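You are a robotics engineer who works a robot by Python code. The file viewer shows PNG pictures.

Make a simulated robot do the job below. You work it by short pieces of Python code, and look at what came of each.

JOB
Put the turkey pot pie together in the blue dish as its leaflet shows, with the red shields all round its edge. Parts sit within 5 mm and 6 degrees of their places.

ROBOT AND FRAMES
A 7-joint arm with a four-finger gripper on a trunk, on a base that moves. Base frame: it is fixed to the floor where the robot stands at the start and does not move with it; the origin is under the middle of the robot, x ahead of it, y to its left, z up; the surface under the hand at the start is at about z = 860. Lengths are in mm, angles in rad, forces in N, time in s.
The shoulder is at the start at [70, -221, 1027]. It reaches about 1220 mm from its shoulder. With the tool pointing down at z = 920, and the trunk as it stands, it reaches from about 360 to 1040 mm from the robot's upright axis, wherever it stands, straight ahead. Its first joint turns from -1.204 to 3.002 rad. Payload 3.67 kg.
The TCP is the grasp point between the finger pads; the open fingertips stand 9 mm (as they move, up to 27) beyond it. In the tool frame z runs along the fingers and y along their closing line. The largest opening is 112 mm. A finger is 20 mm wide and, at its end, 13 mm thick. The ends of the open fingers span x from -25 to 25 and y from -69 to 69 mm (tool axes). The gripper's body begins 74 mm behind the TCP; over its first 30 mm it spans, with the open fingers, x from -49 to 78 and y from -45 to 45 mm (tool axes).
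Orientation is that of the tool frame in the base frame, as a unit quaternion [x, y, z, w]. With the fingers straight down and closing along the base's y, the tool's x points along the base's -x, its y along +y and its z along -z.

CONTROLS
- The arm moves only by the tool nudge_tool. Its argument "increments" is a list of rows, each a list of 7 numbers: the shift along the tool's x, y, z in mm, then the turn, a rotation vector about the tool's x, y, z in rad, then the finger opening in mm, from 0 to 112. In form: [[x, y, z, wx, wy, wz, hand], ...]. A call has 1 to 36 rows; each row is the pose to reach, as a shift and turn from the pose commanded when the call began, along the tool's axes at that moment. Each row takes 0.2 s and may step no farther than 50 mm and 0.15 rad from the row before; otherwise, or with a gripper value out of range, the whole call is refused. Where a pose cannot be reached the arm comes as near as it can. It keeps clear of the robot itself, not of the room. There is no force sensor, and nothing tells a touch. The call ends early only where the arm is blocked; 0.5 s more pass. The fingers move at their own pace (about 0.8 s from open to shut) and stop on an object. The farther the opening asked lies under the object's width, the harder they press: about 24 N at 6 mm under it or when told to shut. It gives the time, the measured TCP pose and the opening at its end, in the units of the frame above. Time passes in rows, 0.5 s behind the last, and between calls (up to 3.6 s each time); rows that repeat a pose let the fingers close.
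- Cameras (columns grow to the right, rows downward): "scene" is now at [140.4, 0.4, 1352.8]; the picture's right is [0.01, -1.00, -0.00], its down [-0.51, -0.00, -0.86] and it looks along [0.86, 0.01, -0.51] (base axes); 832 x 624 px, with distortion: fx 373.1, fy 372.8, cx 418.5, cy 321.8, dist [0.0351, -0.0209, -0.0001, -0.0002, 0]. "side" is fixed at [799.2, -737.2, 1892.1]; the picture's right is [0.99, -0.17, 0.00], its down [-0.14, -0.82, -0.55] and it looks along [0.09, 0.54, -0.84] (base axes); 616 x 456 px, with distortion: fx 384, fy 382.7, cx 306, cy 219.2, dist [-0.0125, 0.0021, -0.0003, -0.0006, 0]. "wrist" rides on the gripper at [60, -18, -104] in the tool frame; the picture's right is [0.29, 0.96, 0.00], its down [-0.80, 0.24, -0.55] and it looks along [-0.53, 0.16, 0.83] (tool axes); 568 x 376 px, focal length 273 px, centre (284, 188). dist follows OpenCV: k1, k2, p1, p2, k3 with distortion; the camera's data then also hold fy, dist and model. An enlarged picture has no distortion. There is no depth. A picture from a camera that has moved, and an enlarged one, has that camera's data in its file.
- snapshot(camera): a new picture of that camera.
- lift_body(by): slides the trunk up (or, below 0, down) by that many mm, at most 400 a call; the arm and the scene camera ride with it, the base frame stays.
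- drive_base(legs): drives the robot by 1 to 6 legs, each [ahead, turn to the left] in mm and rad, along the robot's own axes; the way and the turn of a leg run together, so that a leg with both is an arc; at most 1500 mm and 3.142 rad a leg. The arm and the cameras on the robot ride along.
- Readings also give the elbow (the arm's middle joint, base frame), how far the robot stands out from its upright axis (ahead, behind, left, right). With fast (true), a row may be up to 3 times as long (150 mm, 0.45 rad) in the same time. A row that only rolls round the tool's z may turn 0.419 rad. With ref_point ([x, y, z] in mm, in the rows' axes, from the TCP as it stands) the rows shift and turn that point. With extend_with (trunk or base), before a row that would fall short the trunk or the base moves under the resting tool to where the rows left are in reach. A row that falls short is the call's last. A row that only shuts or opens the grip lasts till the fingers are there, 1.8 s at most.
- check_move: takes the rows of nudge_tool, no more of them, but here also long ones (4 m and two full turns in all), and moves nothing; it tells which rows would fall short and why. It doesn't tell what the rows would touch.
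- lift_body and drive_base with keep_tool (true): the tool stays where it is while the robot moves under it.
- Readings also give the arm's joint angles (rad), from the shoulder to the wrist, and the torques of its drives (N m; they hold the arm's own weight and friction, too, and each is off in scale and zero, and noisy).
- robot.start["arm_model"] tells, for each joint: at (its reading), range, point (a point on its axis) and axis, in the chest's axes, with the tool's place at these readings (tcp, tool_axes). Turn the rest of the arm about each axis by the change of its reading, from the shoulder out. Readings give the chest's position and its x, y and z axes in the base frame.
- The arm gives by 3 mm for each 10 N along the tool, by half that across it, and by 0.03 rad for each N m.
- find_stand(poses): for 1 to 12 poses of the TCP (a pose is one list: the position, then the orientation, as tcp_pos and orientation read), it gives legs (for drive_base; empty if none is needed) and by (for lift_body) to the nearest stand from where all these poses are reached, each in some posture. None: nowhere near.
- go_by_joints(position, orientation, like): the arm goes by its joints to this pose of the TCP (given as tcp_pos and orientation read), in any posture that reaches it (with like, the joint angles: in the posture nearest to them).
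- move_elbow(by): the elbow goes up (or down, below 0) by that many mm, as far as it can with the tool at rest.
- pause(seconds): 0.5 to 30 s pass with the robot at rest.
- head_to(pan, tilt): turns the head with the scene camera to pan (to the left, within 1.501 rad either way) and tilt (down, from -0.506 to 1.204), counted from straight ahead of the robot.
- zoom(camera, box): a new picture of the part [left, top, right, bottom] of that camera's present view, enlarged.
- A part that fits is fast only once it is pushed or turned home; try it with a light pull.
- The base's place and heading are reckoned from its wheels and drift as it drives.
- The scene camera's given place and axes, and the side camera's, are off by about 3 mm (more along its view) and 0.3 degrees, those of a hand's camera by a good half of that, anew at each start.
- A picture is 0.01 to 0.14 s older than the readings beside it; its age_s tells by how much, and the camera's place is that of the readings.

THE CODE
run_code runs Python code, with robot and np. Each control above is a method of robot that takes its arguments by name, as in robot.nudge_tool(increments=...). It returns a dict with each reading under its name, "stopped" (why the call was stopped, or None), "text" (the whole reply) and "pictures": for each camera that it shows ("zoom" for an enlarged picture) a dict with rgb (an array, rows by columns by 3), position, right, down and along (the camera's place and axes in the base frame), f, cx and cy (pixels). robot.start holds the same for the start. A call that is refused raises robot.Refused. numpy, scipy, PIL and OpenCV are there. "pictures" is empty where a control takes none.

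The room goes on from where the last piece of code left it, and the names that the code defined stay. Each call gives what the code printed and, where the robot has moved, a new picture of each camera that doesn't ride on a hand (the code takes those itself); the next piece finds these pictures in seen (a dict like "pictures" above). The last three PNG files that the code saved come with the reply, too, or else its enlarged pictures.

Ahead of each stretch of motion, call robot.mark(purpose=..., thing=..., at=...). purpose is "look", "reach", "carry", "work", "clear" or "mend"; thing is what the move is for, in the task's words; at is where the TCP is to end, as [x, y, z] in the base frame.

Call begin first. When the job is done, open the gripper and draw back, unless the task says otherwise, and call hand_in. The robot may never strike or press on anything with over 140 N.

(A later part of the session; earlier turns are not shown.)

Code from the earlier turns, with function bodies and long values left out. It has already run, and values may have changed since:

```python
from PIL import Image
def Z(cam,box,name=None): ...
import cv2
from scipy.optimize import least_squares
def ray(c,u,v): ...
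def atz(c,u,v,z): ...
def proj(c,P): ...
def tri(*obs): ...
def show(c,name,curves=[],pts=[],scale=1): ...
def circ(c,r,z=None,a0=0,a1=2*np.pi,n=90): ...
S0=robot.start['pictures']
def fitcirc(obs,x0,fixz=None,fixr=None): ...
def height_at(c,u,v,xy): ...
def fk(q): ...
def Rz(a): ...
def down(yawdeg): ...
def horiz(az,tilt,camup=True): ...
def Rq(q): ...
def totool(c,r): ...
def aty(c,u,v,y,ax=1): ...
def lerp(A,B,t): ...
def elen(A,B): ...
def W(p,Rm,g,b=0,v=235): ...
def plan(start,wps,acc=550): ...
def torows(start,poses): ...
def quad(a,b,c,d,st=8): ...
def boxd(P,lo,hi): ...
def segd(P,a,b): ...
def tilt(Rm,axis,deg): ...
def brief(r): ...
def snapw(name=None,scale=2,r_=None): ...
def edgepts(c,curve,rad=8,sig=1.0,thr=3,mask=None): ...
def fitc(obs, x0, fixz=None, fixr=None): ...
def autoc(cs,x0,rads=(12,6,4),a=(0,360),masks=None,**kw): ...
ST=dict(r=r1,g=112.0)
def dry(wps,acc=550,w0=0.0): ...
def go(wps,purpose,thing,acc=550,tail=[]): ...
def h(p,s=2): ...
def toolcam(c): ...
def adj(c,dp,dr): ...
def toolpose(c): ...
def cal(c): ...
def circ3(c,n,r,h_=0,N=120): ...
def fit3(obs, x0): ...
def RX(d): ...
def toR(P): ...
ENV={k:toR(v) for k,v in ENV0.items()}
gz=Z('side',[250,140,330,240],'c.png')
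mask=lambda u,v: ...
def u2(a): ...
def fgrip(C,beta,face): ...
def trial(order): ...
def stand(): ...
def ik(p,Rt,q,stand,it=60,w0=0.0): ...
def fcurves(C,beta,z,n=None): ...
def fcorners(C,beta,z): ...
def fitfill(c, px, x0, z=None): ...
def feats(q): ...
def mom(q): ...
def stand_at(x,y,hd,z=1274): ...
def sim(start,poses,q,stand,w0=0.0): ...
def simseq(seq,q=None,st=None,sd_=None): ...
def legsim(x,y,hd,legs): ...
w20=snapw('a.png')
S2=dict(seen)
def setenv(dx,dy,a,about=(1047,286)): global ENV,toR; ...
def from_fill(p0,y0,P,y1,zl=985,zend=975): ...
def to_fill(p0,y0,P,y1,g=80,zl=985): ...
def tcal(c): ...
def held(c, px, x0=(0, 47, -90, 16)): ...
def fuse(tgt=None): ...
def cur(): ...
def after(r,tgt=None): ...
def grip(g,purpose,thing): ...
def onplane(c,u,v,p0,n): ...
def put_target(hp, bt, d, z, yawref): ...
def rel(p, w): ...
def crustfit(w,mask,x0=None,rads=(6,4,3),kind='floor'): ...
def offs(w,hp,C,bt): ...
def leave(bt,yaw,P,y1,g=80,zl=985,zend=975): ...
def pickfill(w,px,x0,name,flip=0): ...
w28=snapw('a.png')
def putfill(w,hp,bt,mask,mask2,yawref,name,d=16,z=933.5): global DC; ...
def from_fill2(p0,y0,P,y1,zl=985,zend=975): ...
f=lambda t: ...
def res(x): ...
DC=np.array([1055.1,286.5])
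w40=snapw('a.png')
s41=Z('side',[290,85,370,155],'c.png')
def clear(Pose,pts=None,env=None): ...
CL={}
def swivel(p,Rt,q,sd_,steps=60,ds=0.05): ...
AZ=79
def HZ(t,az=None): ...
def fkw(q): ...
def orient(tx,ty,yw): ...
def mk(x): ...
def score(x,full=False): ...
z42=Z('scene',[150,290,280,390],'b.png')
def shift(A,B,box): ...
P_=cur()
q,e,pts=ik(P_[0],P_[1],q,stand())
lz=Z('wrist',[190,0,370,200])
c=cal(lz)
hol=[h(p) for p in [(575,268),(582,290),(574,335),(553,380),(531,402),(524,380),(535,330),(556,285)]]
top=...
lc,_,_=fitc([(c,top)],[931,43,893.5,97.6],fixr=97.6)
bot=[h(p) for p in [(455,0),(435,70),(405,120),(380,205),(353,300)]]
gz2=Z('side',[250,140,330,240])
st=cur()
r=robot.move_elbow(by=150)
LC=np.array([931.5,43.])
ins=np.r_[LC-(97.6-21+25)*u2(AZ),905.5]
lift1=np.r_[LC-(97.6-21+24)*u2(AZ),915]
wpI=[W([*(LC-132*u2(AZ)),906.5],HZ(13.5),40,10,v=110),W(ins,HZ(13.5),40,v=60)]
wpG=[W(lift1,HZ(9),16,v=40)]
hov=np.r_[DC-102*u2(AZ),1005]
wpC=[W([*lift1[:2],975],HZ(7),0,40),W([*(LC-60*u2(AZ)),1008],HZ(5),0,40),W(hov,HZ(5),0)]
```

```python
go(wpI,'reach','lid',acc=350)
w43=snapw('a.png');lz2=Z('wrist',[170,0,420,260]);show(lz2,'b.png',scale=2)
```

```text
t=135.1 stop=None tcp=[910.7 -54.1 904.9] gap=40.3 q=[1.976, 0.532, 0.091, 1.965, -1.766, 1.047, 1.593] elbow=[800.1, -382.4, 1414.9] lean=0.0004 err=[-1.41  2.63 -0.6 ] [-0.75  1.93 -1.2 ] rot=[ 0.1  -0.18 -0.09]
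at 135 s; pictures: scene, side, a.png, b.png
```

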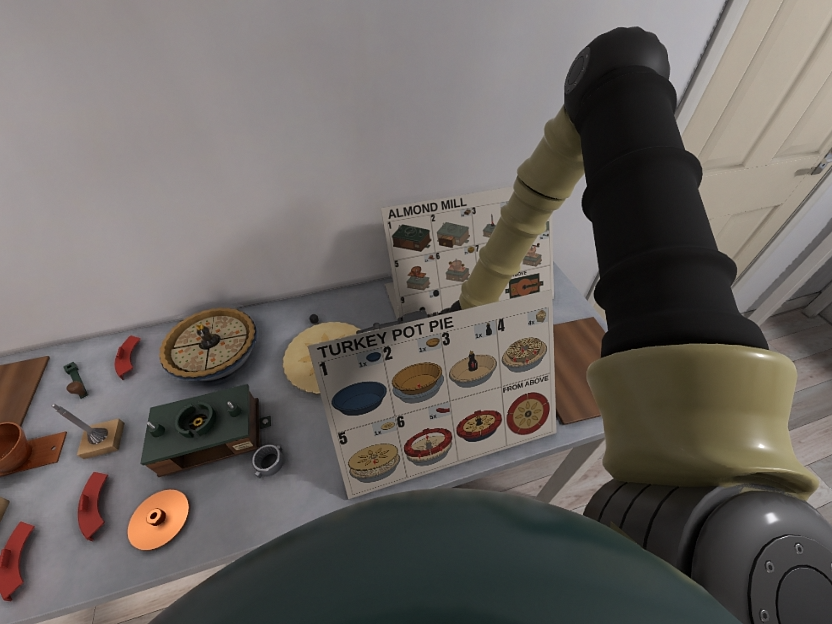

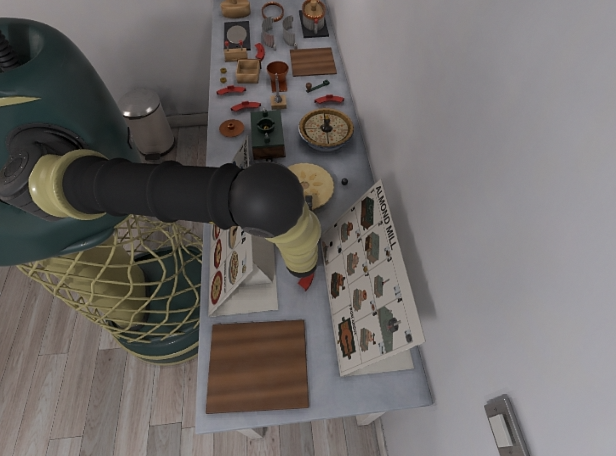

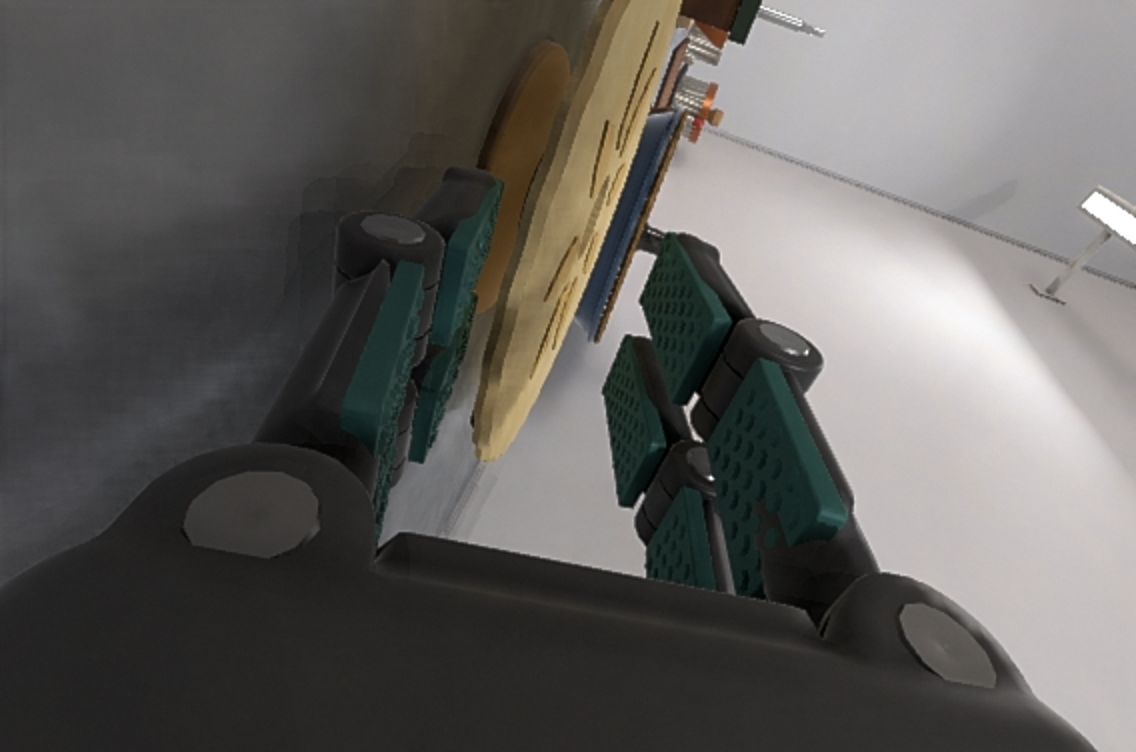

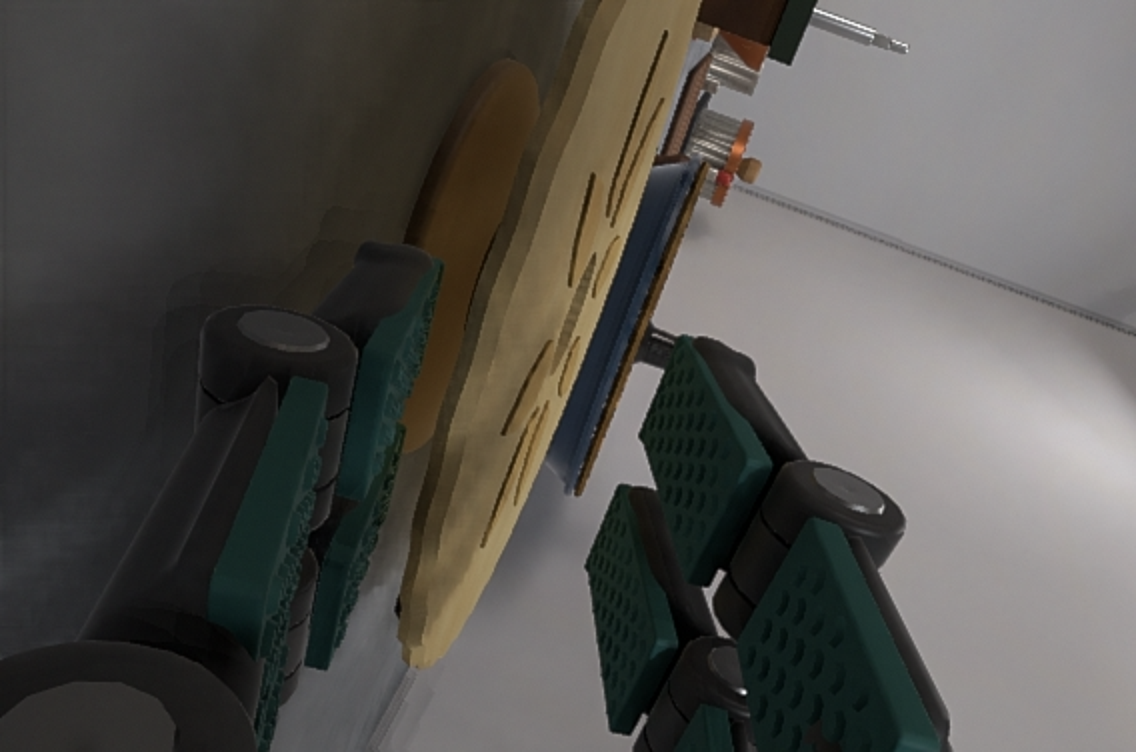

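```python
p=cur()[0]
go([W([p[0],p[1],918],HZ(10),14,v=35)],'reach','lid',acc=200,tail=[0,0])
w44=snapw('a.png');s44=Z('scene',[270,290,400,400],'b.png')
```

```text
t=136.8 stop=None tcp=[913.  -54.8 917.4] gap=5.3 q=[1.974, 0.55, 0.099, 1.96, -1.784, 1.096, 1.609] elbow=[795.2, -393.2, 1415.3] lean=0.0005 err=[ 1.61  0.41 -0.6 ] [ 1.91 -0.86 -0.56] rot=[ 0.24  0.24 -0.02]
at 137 s; pictures: scene, side, a.png, b.png
```

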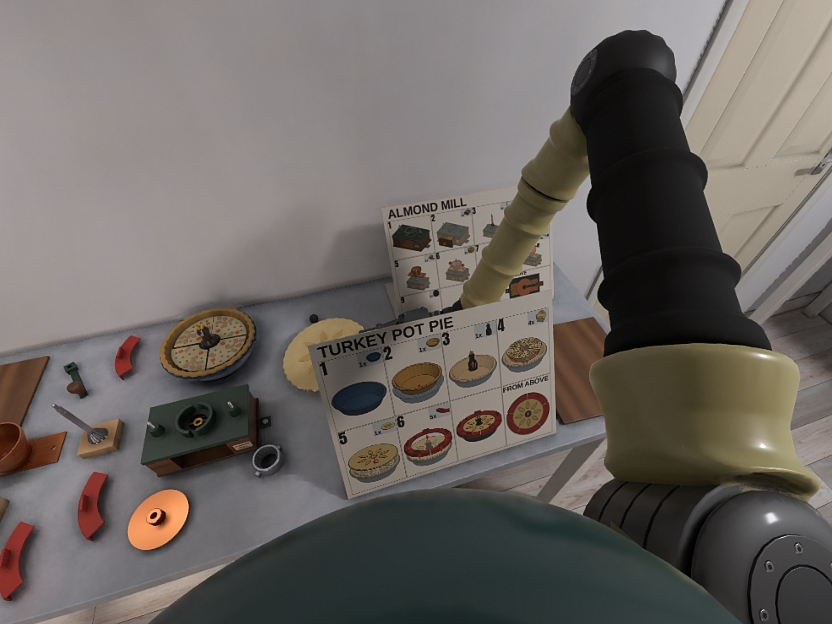

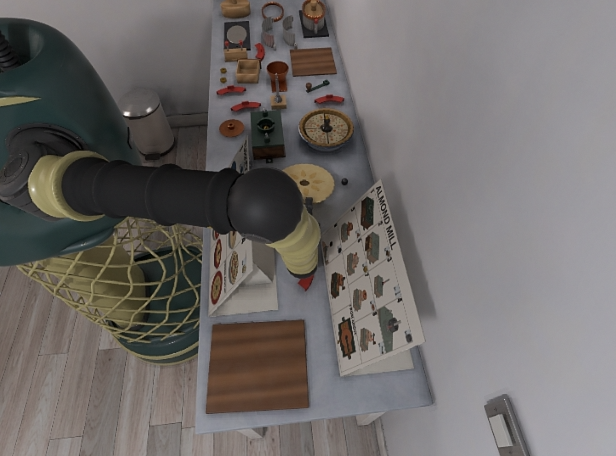

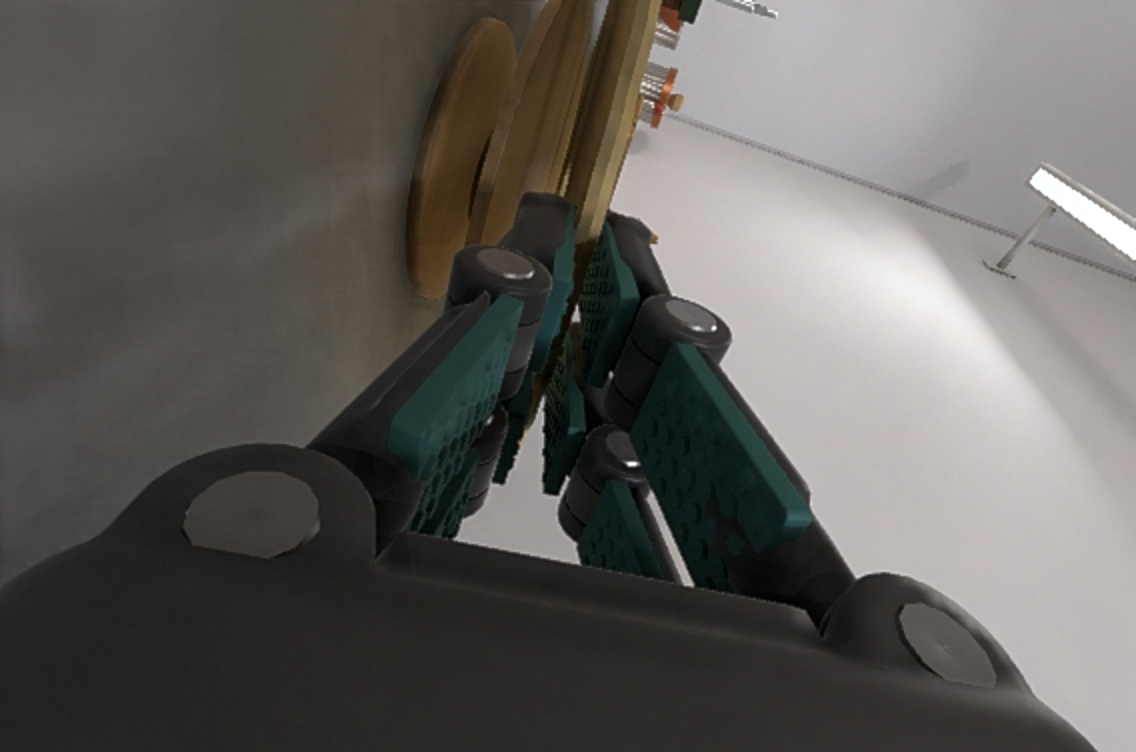

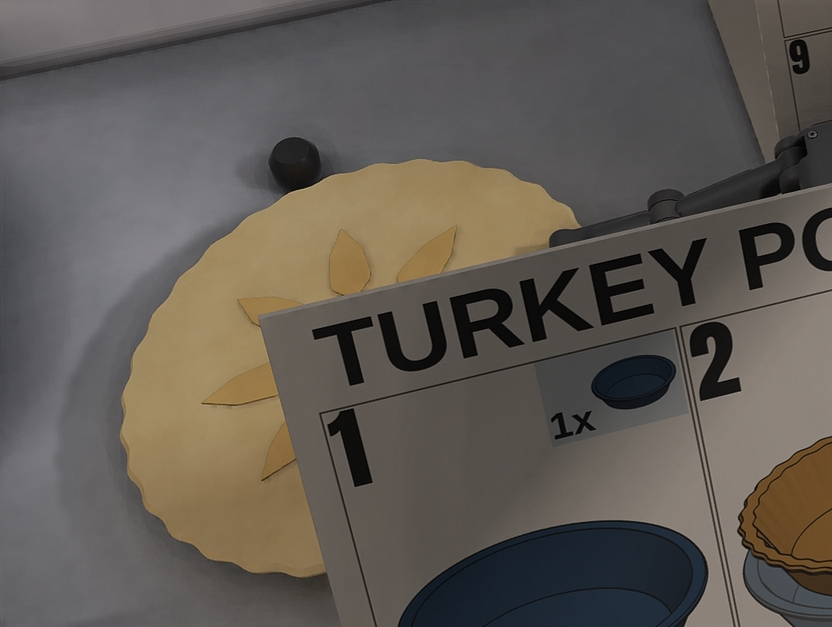

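```python
AZ2=77.5;p=cur()[0]
hov=np.r_[DC-100*u2(AZ2),984]
wpC=[W([p[0],p[1],975],HZ(7),0,35,v=130),W([*(LC-45*u2(AZ)),1012],HZ(5),0,40,v=180),W([*hov[:2],1010],HZ(4,AZ2),0,15,v=180),W(hov,HZ(4,AZ2),0,v=70)]
simseq([('carry',wpC)])
go(wpC,'carry','lid',acc=300)
w45=snapw('a.png');z45=Z('scene',[120,260,290,390],'b.png');s45=Z('side',[285,75,385,160],'c.png')
```

```text
carry [ 1.9   0.27  0.44  1.74 -1.47  0.98  1.7 ] n 12 err 0.0 (27, 'E', 'fore', 0) mar 0.48 4 dq 0.06 [ 849. -244. 1407.] mom 22.2 4.6
t=139.9 stop=None tcp=[1033.9  188.6  983.6] gap=5.3 q=[1.899, 0.278, 0.436, 1.738, -1.478, 0.979, 1.695] elbow=[849.1, -244.0, 1408.4] lean=0.0 err=[ 0.44 -0.27 -0.4 ] [ 1.01 -0.88  0.07] rot=[-0.01 -0.11 -0.01]
at 140 s; pictures: scene, side, a.png, b.png, c.png
```

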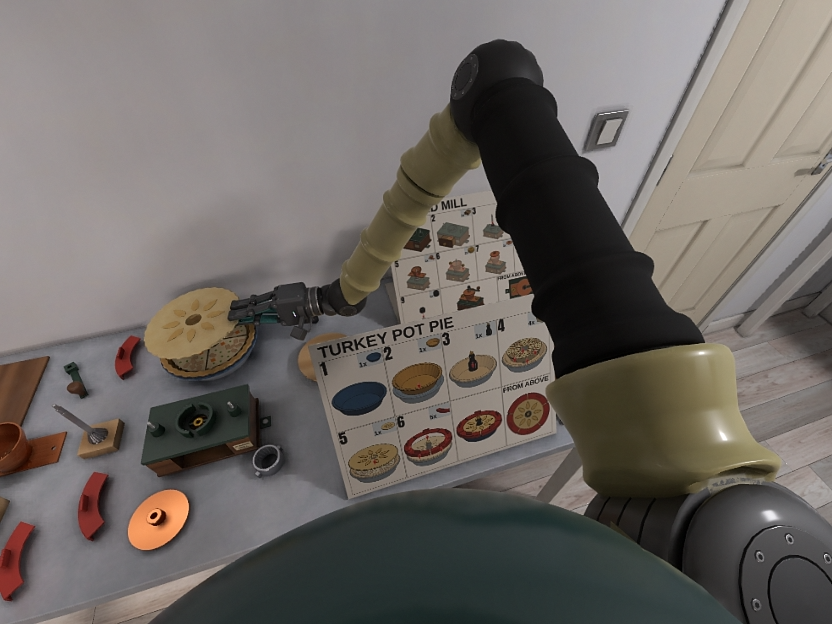

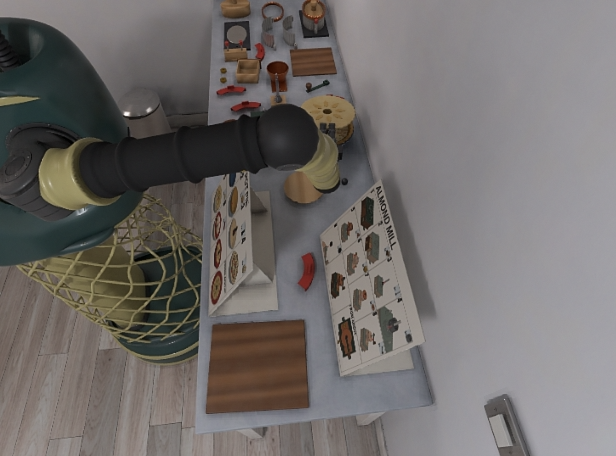

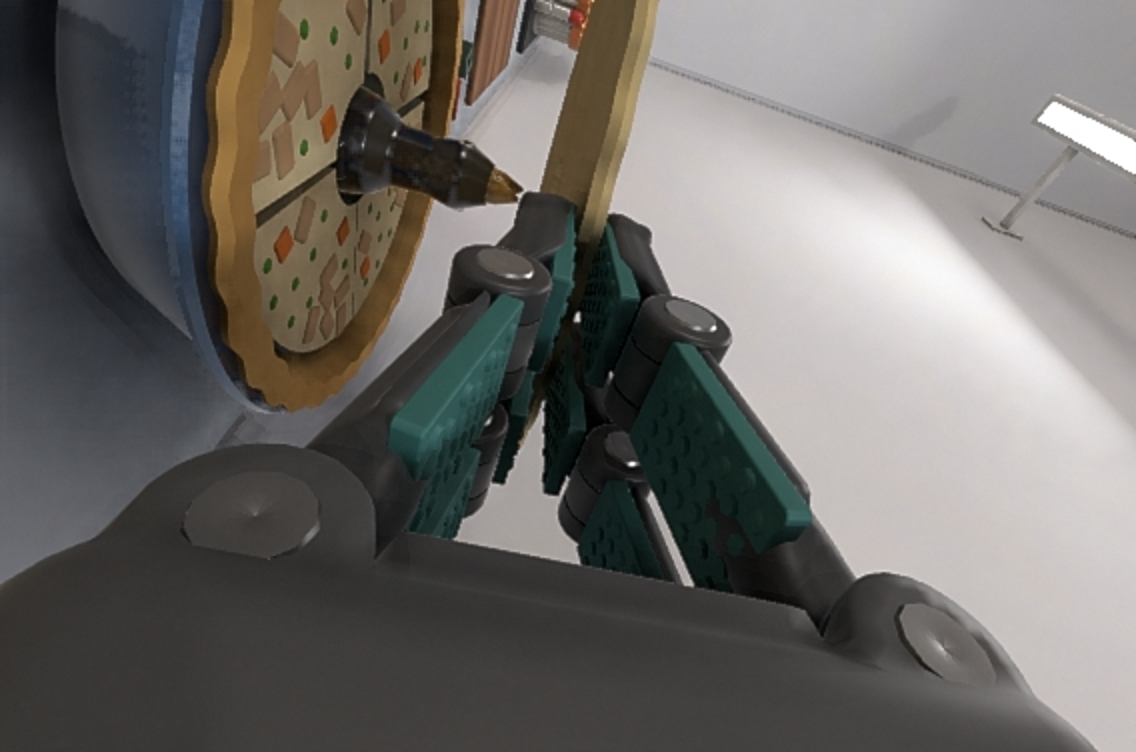

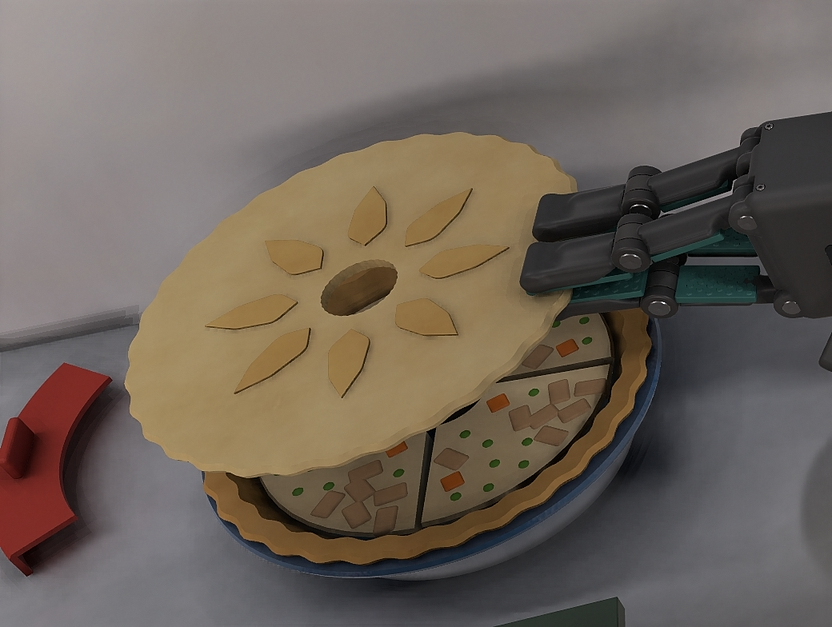

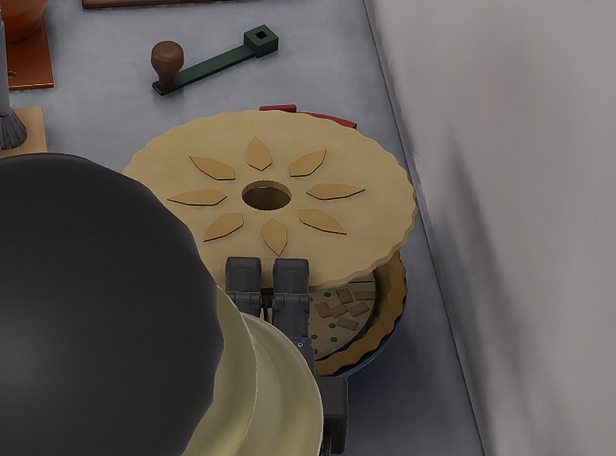

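```python
def sidec(c):
    c=dict(c);c.pop('_f',None);Q=Rz(-0.005);c['position']=Q@(c['position']-np.array([1047,286,0]))+[1057,285.5,0]
    for k in('right','down','along'):c[k]=Q@c[k]
    return c
def align(c,pairs,cref,z):
    d=np.mean([atz(cref,*b,z)-atz(c,*a,z) for a,b in pairs],0);c=dict(c);c['position']=c['position']+d;print('align',d);return c
za=align(z45,[((452,481),(402,440)),((498,403),(462,338)),((567,348),(552,266))],z42,902)
b1=tri((z42,299,220),(sidec(s41),288,192));b2=tri((z42,331,213),(sidec(s41),288,206));print(b1,b2);beak=(b1[0]+b2[0])/2
tS=[(374,186),(472,188),(509,247),(458,335),(342,397),(234,393),(206,326),(265,239)]
tD=[(365,189),(348,234),(279,256),(203,241),(167,200),(189,155),(253,136),(327,149)]
T=[tri((za,*a),(sidec(s45),*b)) for a,b in zip(tS,tD)];print([t[1][0] for t in T]);T=np.array([t[0] for t in T]);cen=T.mean(0)
n_=np.linalg.svd(T-cen)[2][2];n_*=np.sign(n_[2]);print('lid centre',cen,'tilt along',np.degrees(np.arcsin(n_[:2]@u2(AZ2))),'across',np.degrees(np.arcsin(n_[:2]@u2(AZ2+90))))
print('leaf az',np.degrees(np.arctan2(*(T-cen)[:,1::-1].T))%45)
hh=tri((za,359,287),(sidec(s45),266,195));print('hole',hh,'beak',beak,'diff',hh[0]-beak,cen-beak)
print('wrist beak',tri((cal(w45),*h((523,191))),(cal(w40),*h((213,305)))), height_at(cal(w45),*h((520,195)),DC))
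print('tcp',cur()[0])
```

```text
align [-0.01 -0.36  0.  ]
(array([1057.74,  287.83,  963.53]), [2.8, 2.8]) (array([1055.61,  276.76,  964.35]), [2.2, 2.2])
[2.5, 2.5, 2.5, 2.6, 2.1, 2.4, 2.2, 2.1]
lid centre [1058.11  286.51  979.89] tilt along 4.7492713102468995 across 0.17841871804020842
leaf az [39.67 41.02 40.1  39.48 39.78 39.95 40.99 39.39]
hole (array([1057.99,  286.59,  979.2 ]), [2.3, 2.3]) beak [1056.68  282.29  963.94] diff [ 1.31  4.3  15.27] [ 1.43  4.22 15.95]
wrist beak (array([1052.95,  282.35,  961.63]), [1.8, 1.8]) [1055.19  286.45  959.96]
tcp [1033.94  188.49  983.89]
at 140 s; pictures: none, as the robot has not moved
```

```python
xs,e,n,oa_=autoc([z42],[1052,284,911.5,87.3],rads=(10,6,5,4),fixr=87.3,fixz=911.5);print('scene',xs,e)
xd,e,n,ob_=autoc([sidec(s41)],[1057,283,911.5,87.3],rads=(10,6,5,4),fixr=87.3,fixz=911.5,masks=[lambda u,v:not(250<u<400 and v<260)]);print('side',xd,e)
o1_=z42['position'];o2_=sidec(s41)['position']
cc=tri((z42,*proj(z42,xs[:3])[0]),(sidec(s41),*proj(sidec(s41),xd[:3])[0]));print('crust centre',cc,'beak-crust',beak-cc[0],'lid-crust',cen-cc[0])
show(sidec(s41),'a.png',[circ(xd[:3],87.3)],scale=1.5)
```

```text
scene [1056.89  283.43  911.5    87.3 ] 0.49
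side [1058.5   289.03  911.5    87.3 ] 0.64
crust centre (array([1056.58,  283.99,  914.04]), [1.9, 1.9]) beak-crust [ 0.09 -1.7  49.89] lid-crust [ 1.53  2.52 65.85]
at 140 s; pictures: a.png
```

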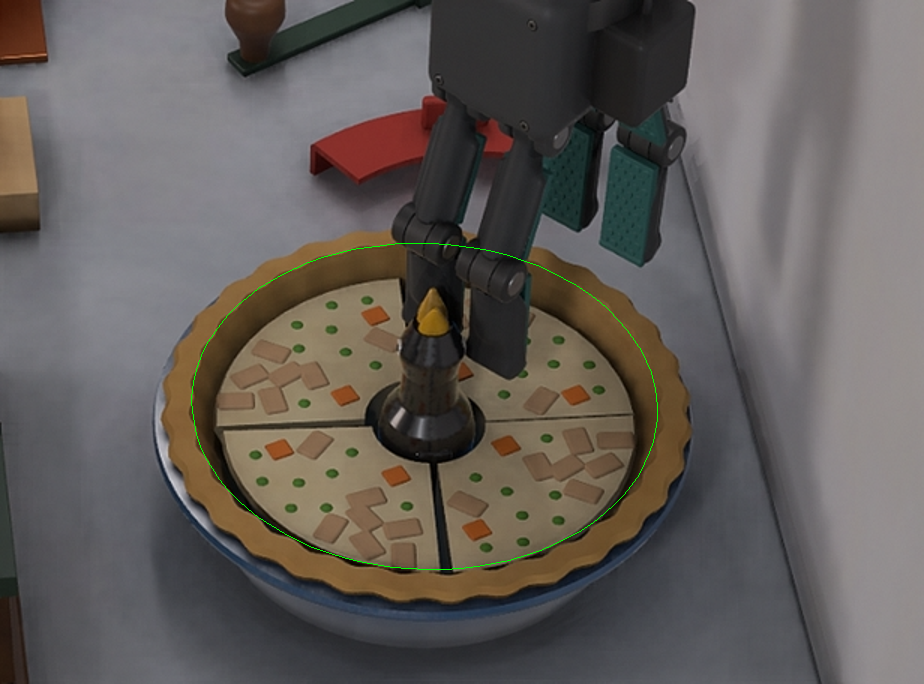

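```python
import inspect
zs=Z('scene',[120,260,290,390],'a.png');zd=Z('side',[285,80,375,160],'b.png');w=snapw('c.png')
```

```text
at 140 s; pictures: a.png, b.png, c.png
```

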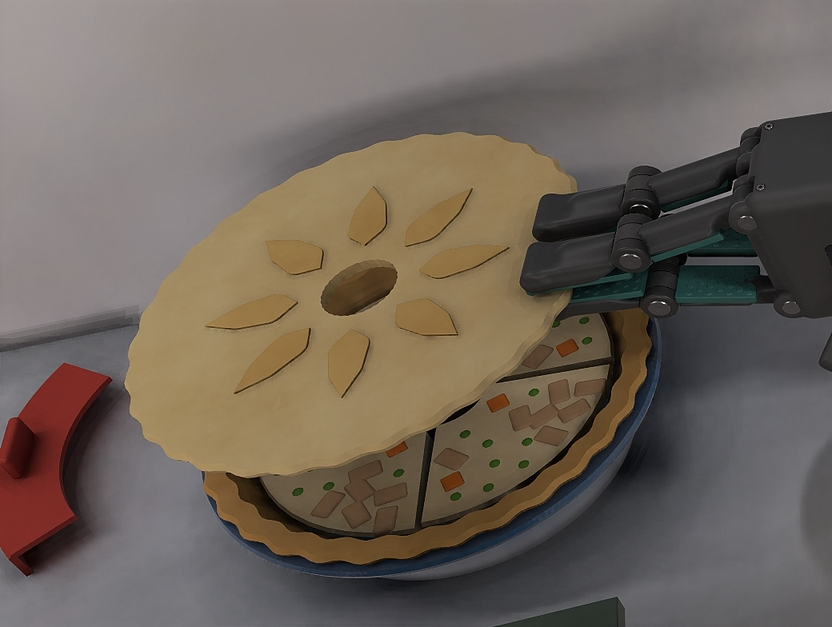

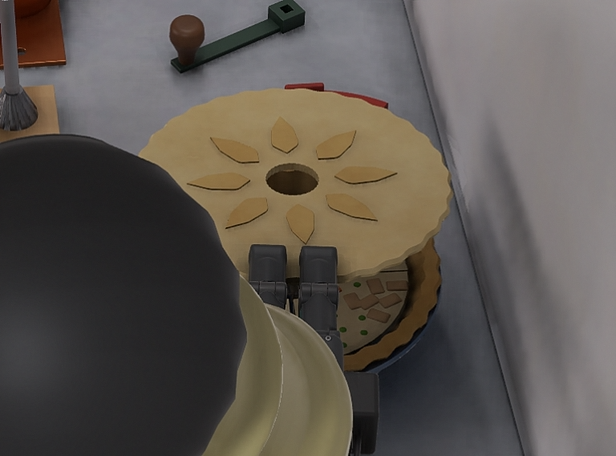

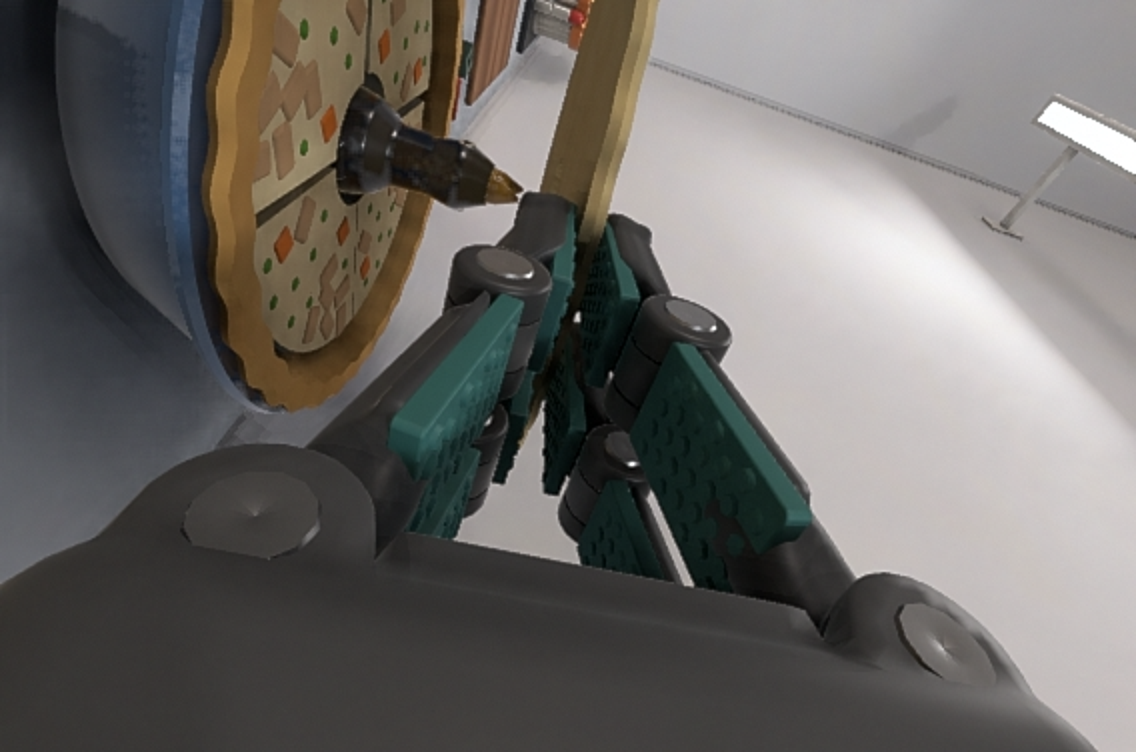

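```python
p0,R0,_=cur()
Rl=HZ(4,AZ2)
wps=[W([p0[0]-1.4,p0[1]-3.4,976],Rl,0,4,v=60),W([p0[0]-1.4,p0[1]-3.4,955],Rl,0,v=60)]
r=go(wps,'carry','lid')
zs=Z('scene',[130,280,270,385],'a.png');zd=Z('side',[290,85,370,155],'b.png');w=snapw('c.png')
```

```text
t=140.8 stop=None tcp=[1031.5  185.   955.2] gap=5.3 q=[1.854, 0.271, 0.429, 1.71, -1.485, 0.998, 1.679] elbow=[856.0, -240.6, 1387.6] lean=0.0003 err=[-1.04 -0.09  0.2 ] [-0.87  0.01  0.47] rot=[ 0.   -0.03 -0.09]
at 141 s; pictures: scene, side, a.png, b.png, c.png
```

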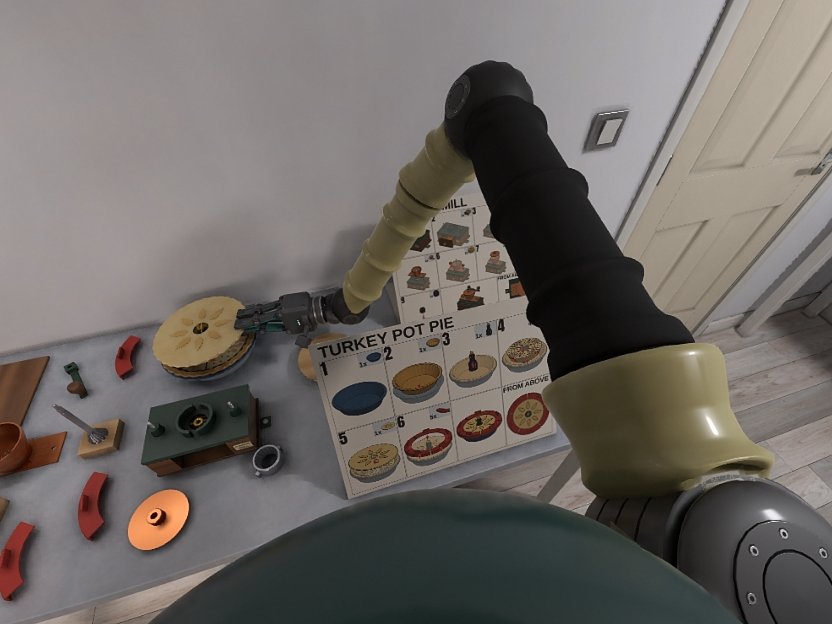

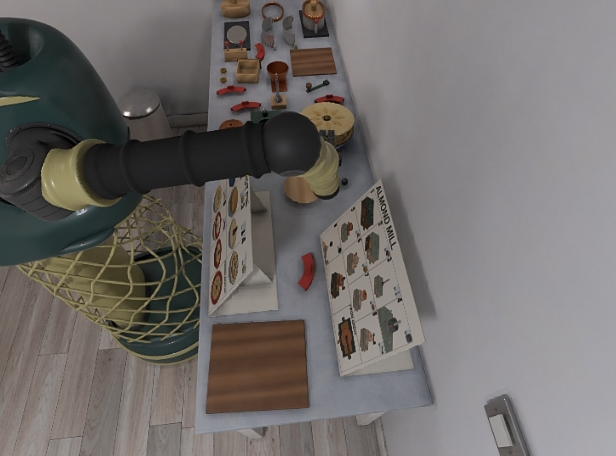

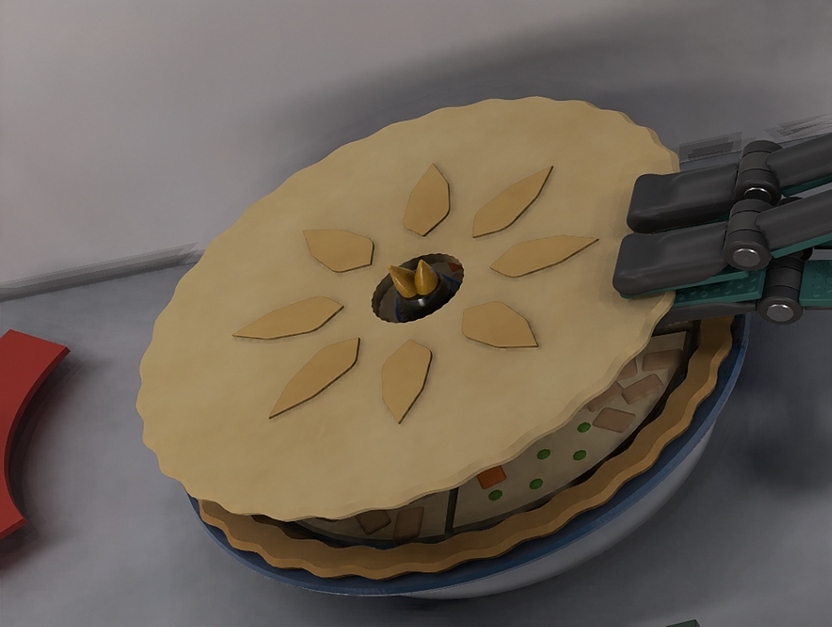

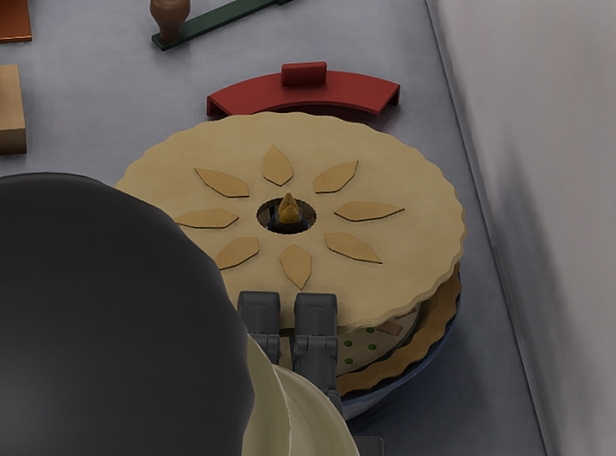

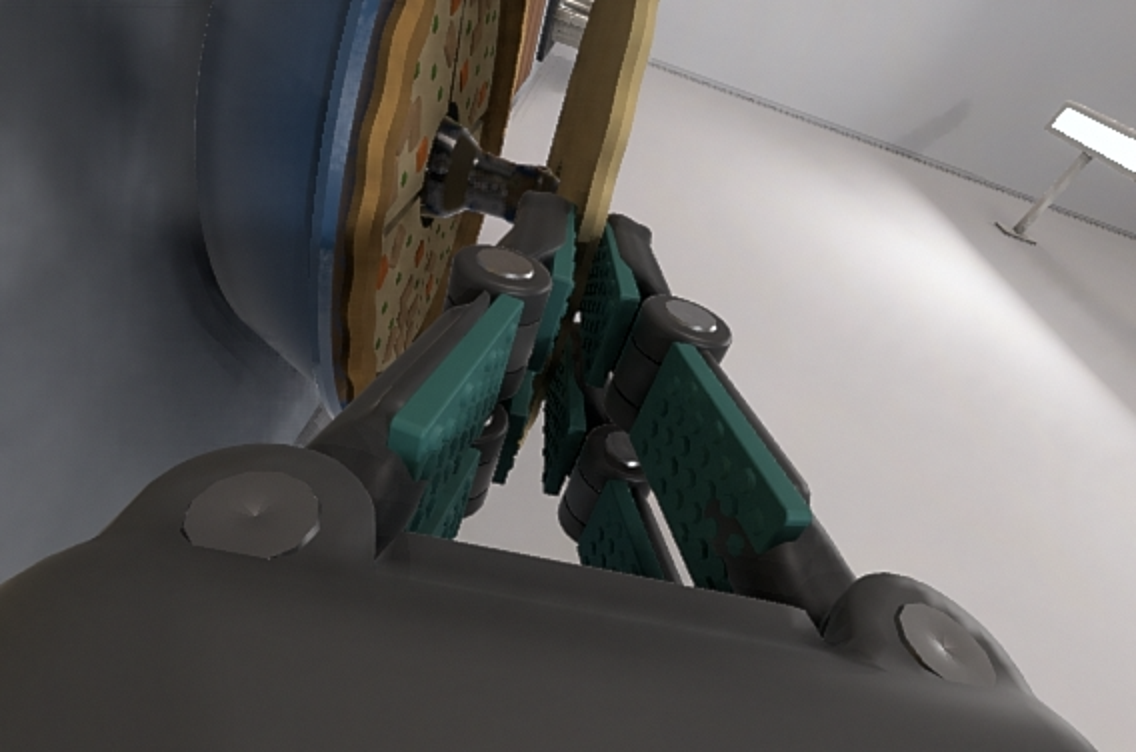

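```python
zs2=Z('scene',[180,315,220,345],'a.png');zd2=Z('side',[317,108,337,128],'b.png')
print(zs2['rgb'].shape,zd2['rgb'].shape)
print(tri((zs,418,288),(sidec(zd),286.5,215.5)))
print(tri((zs,407,263),(sidec(zd),289,196)))
```

```text
(627, 832, 3) (456, 616, 3)
(array([1056.8 ,  283.89,  951.01]), [2.4, 2.4])
(array([1057.  ,  282.58,  964.93]), [3.1, 3.1])
at 141 s; pictures: a.png, b.png
```

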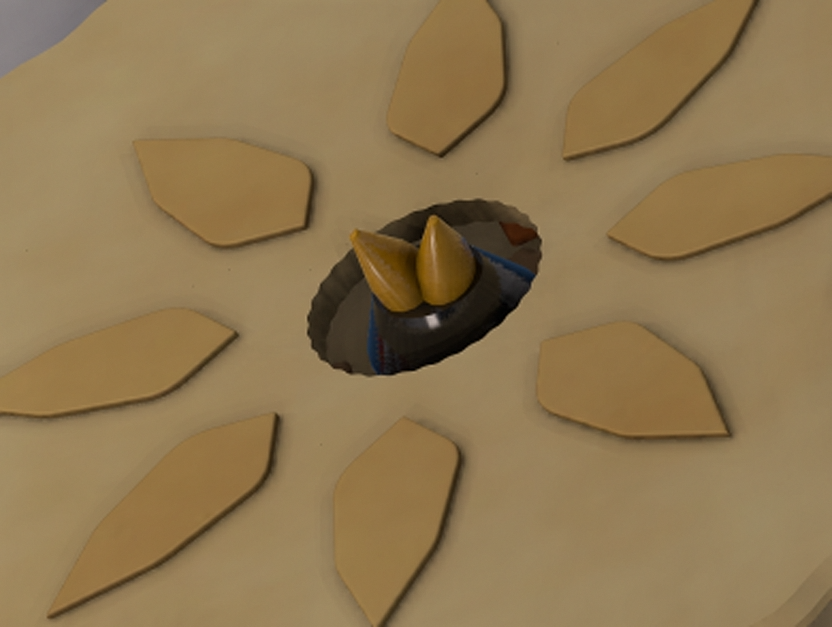

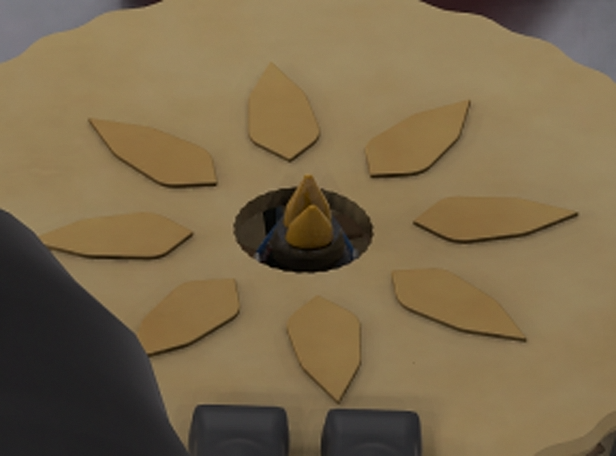

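```python
p0,R0,_=cur();print(p0)
wps=[W([p0[0]+0.9,p0[1]+0.2,945],Rl,0,3,v=45),W([p0[0]+0.9,p0[1]+0.2,932],Rl,0,v=35)]
r=go(wps,'carry','lid')
print(r['joint torques'])
zs=Z('scene',[130,285,270,390],'a.png');zd=Z('side',[290,88,370,158],'b.png');w=snapw('c.png')
```

```text
[1031.9   185.06  955.22]
t=141.9 stop=None tcp=[1032.8  186.1  932.4] gap=5.3 q=[1.813, 0.258, 0.426, 1.677, -1.489, 1.012, 1.67] elbow=[862.8, -232.6, 1365.0] lean=0.0004 err=[-0.    0.84  0.4 ] [ 0.71  0.21 -0.35] rot=[ 0.   -0.03 -0.09]
[61.11, -0.03, 8.01, -4.52, 0.17, 2.03, 0.04]
at 142 s; pictures: scene, side, a.png, b.png, c.png
```

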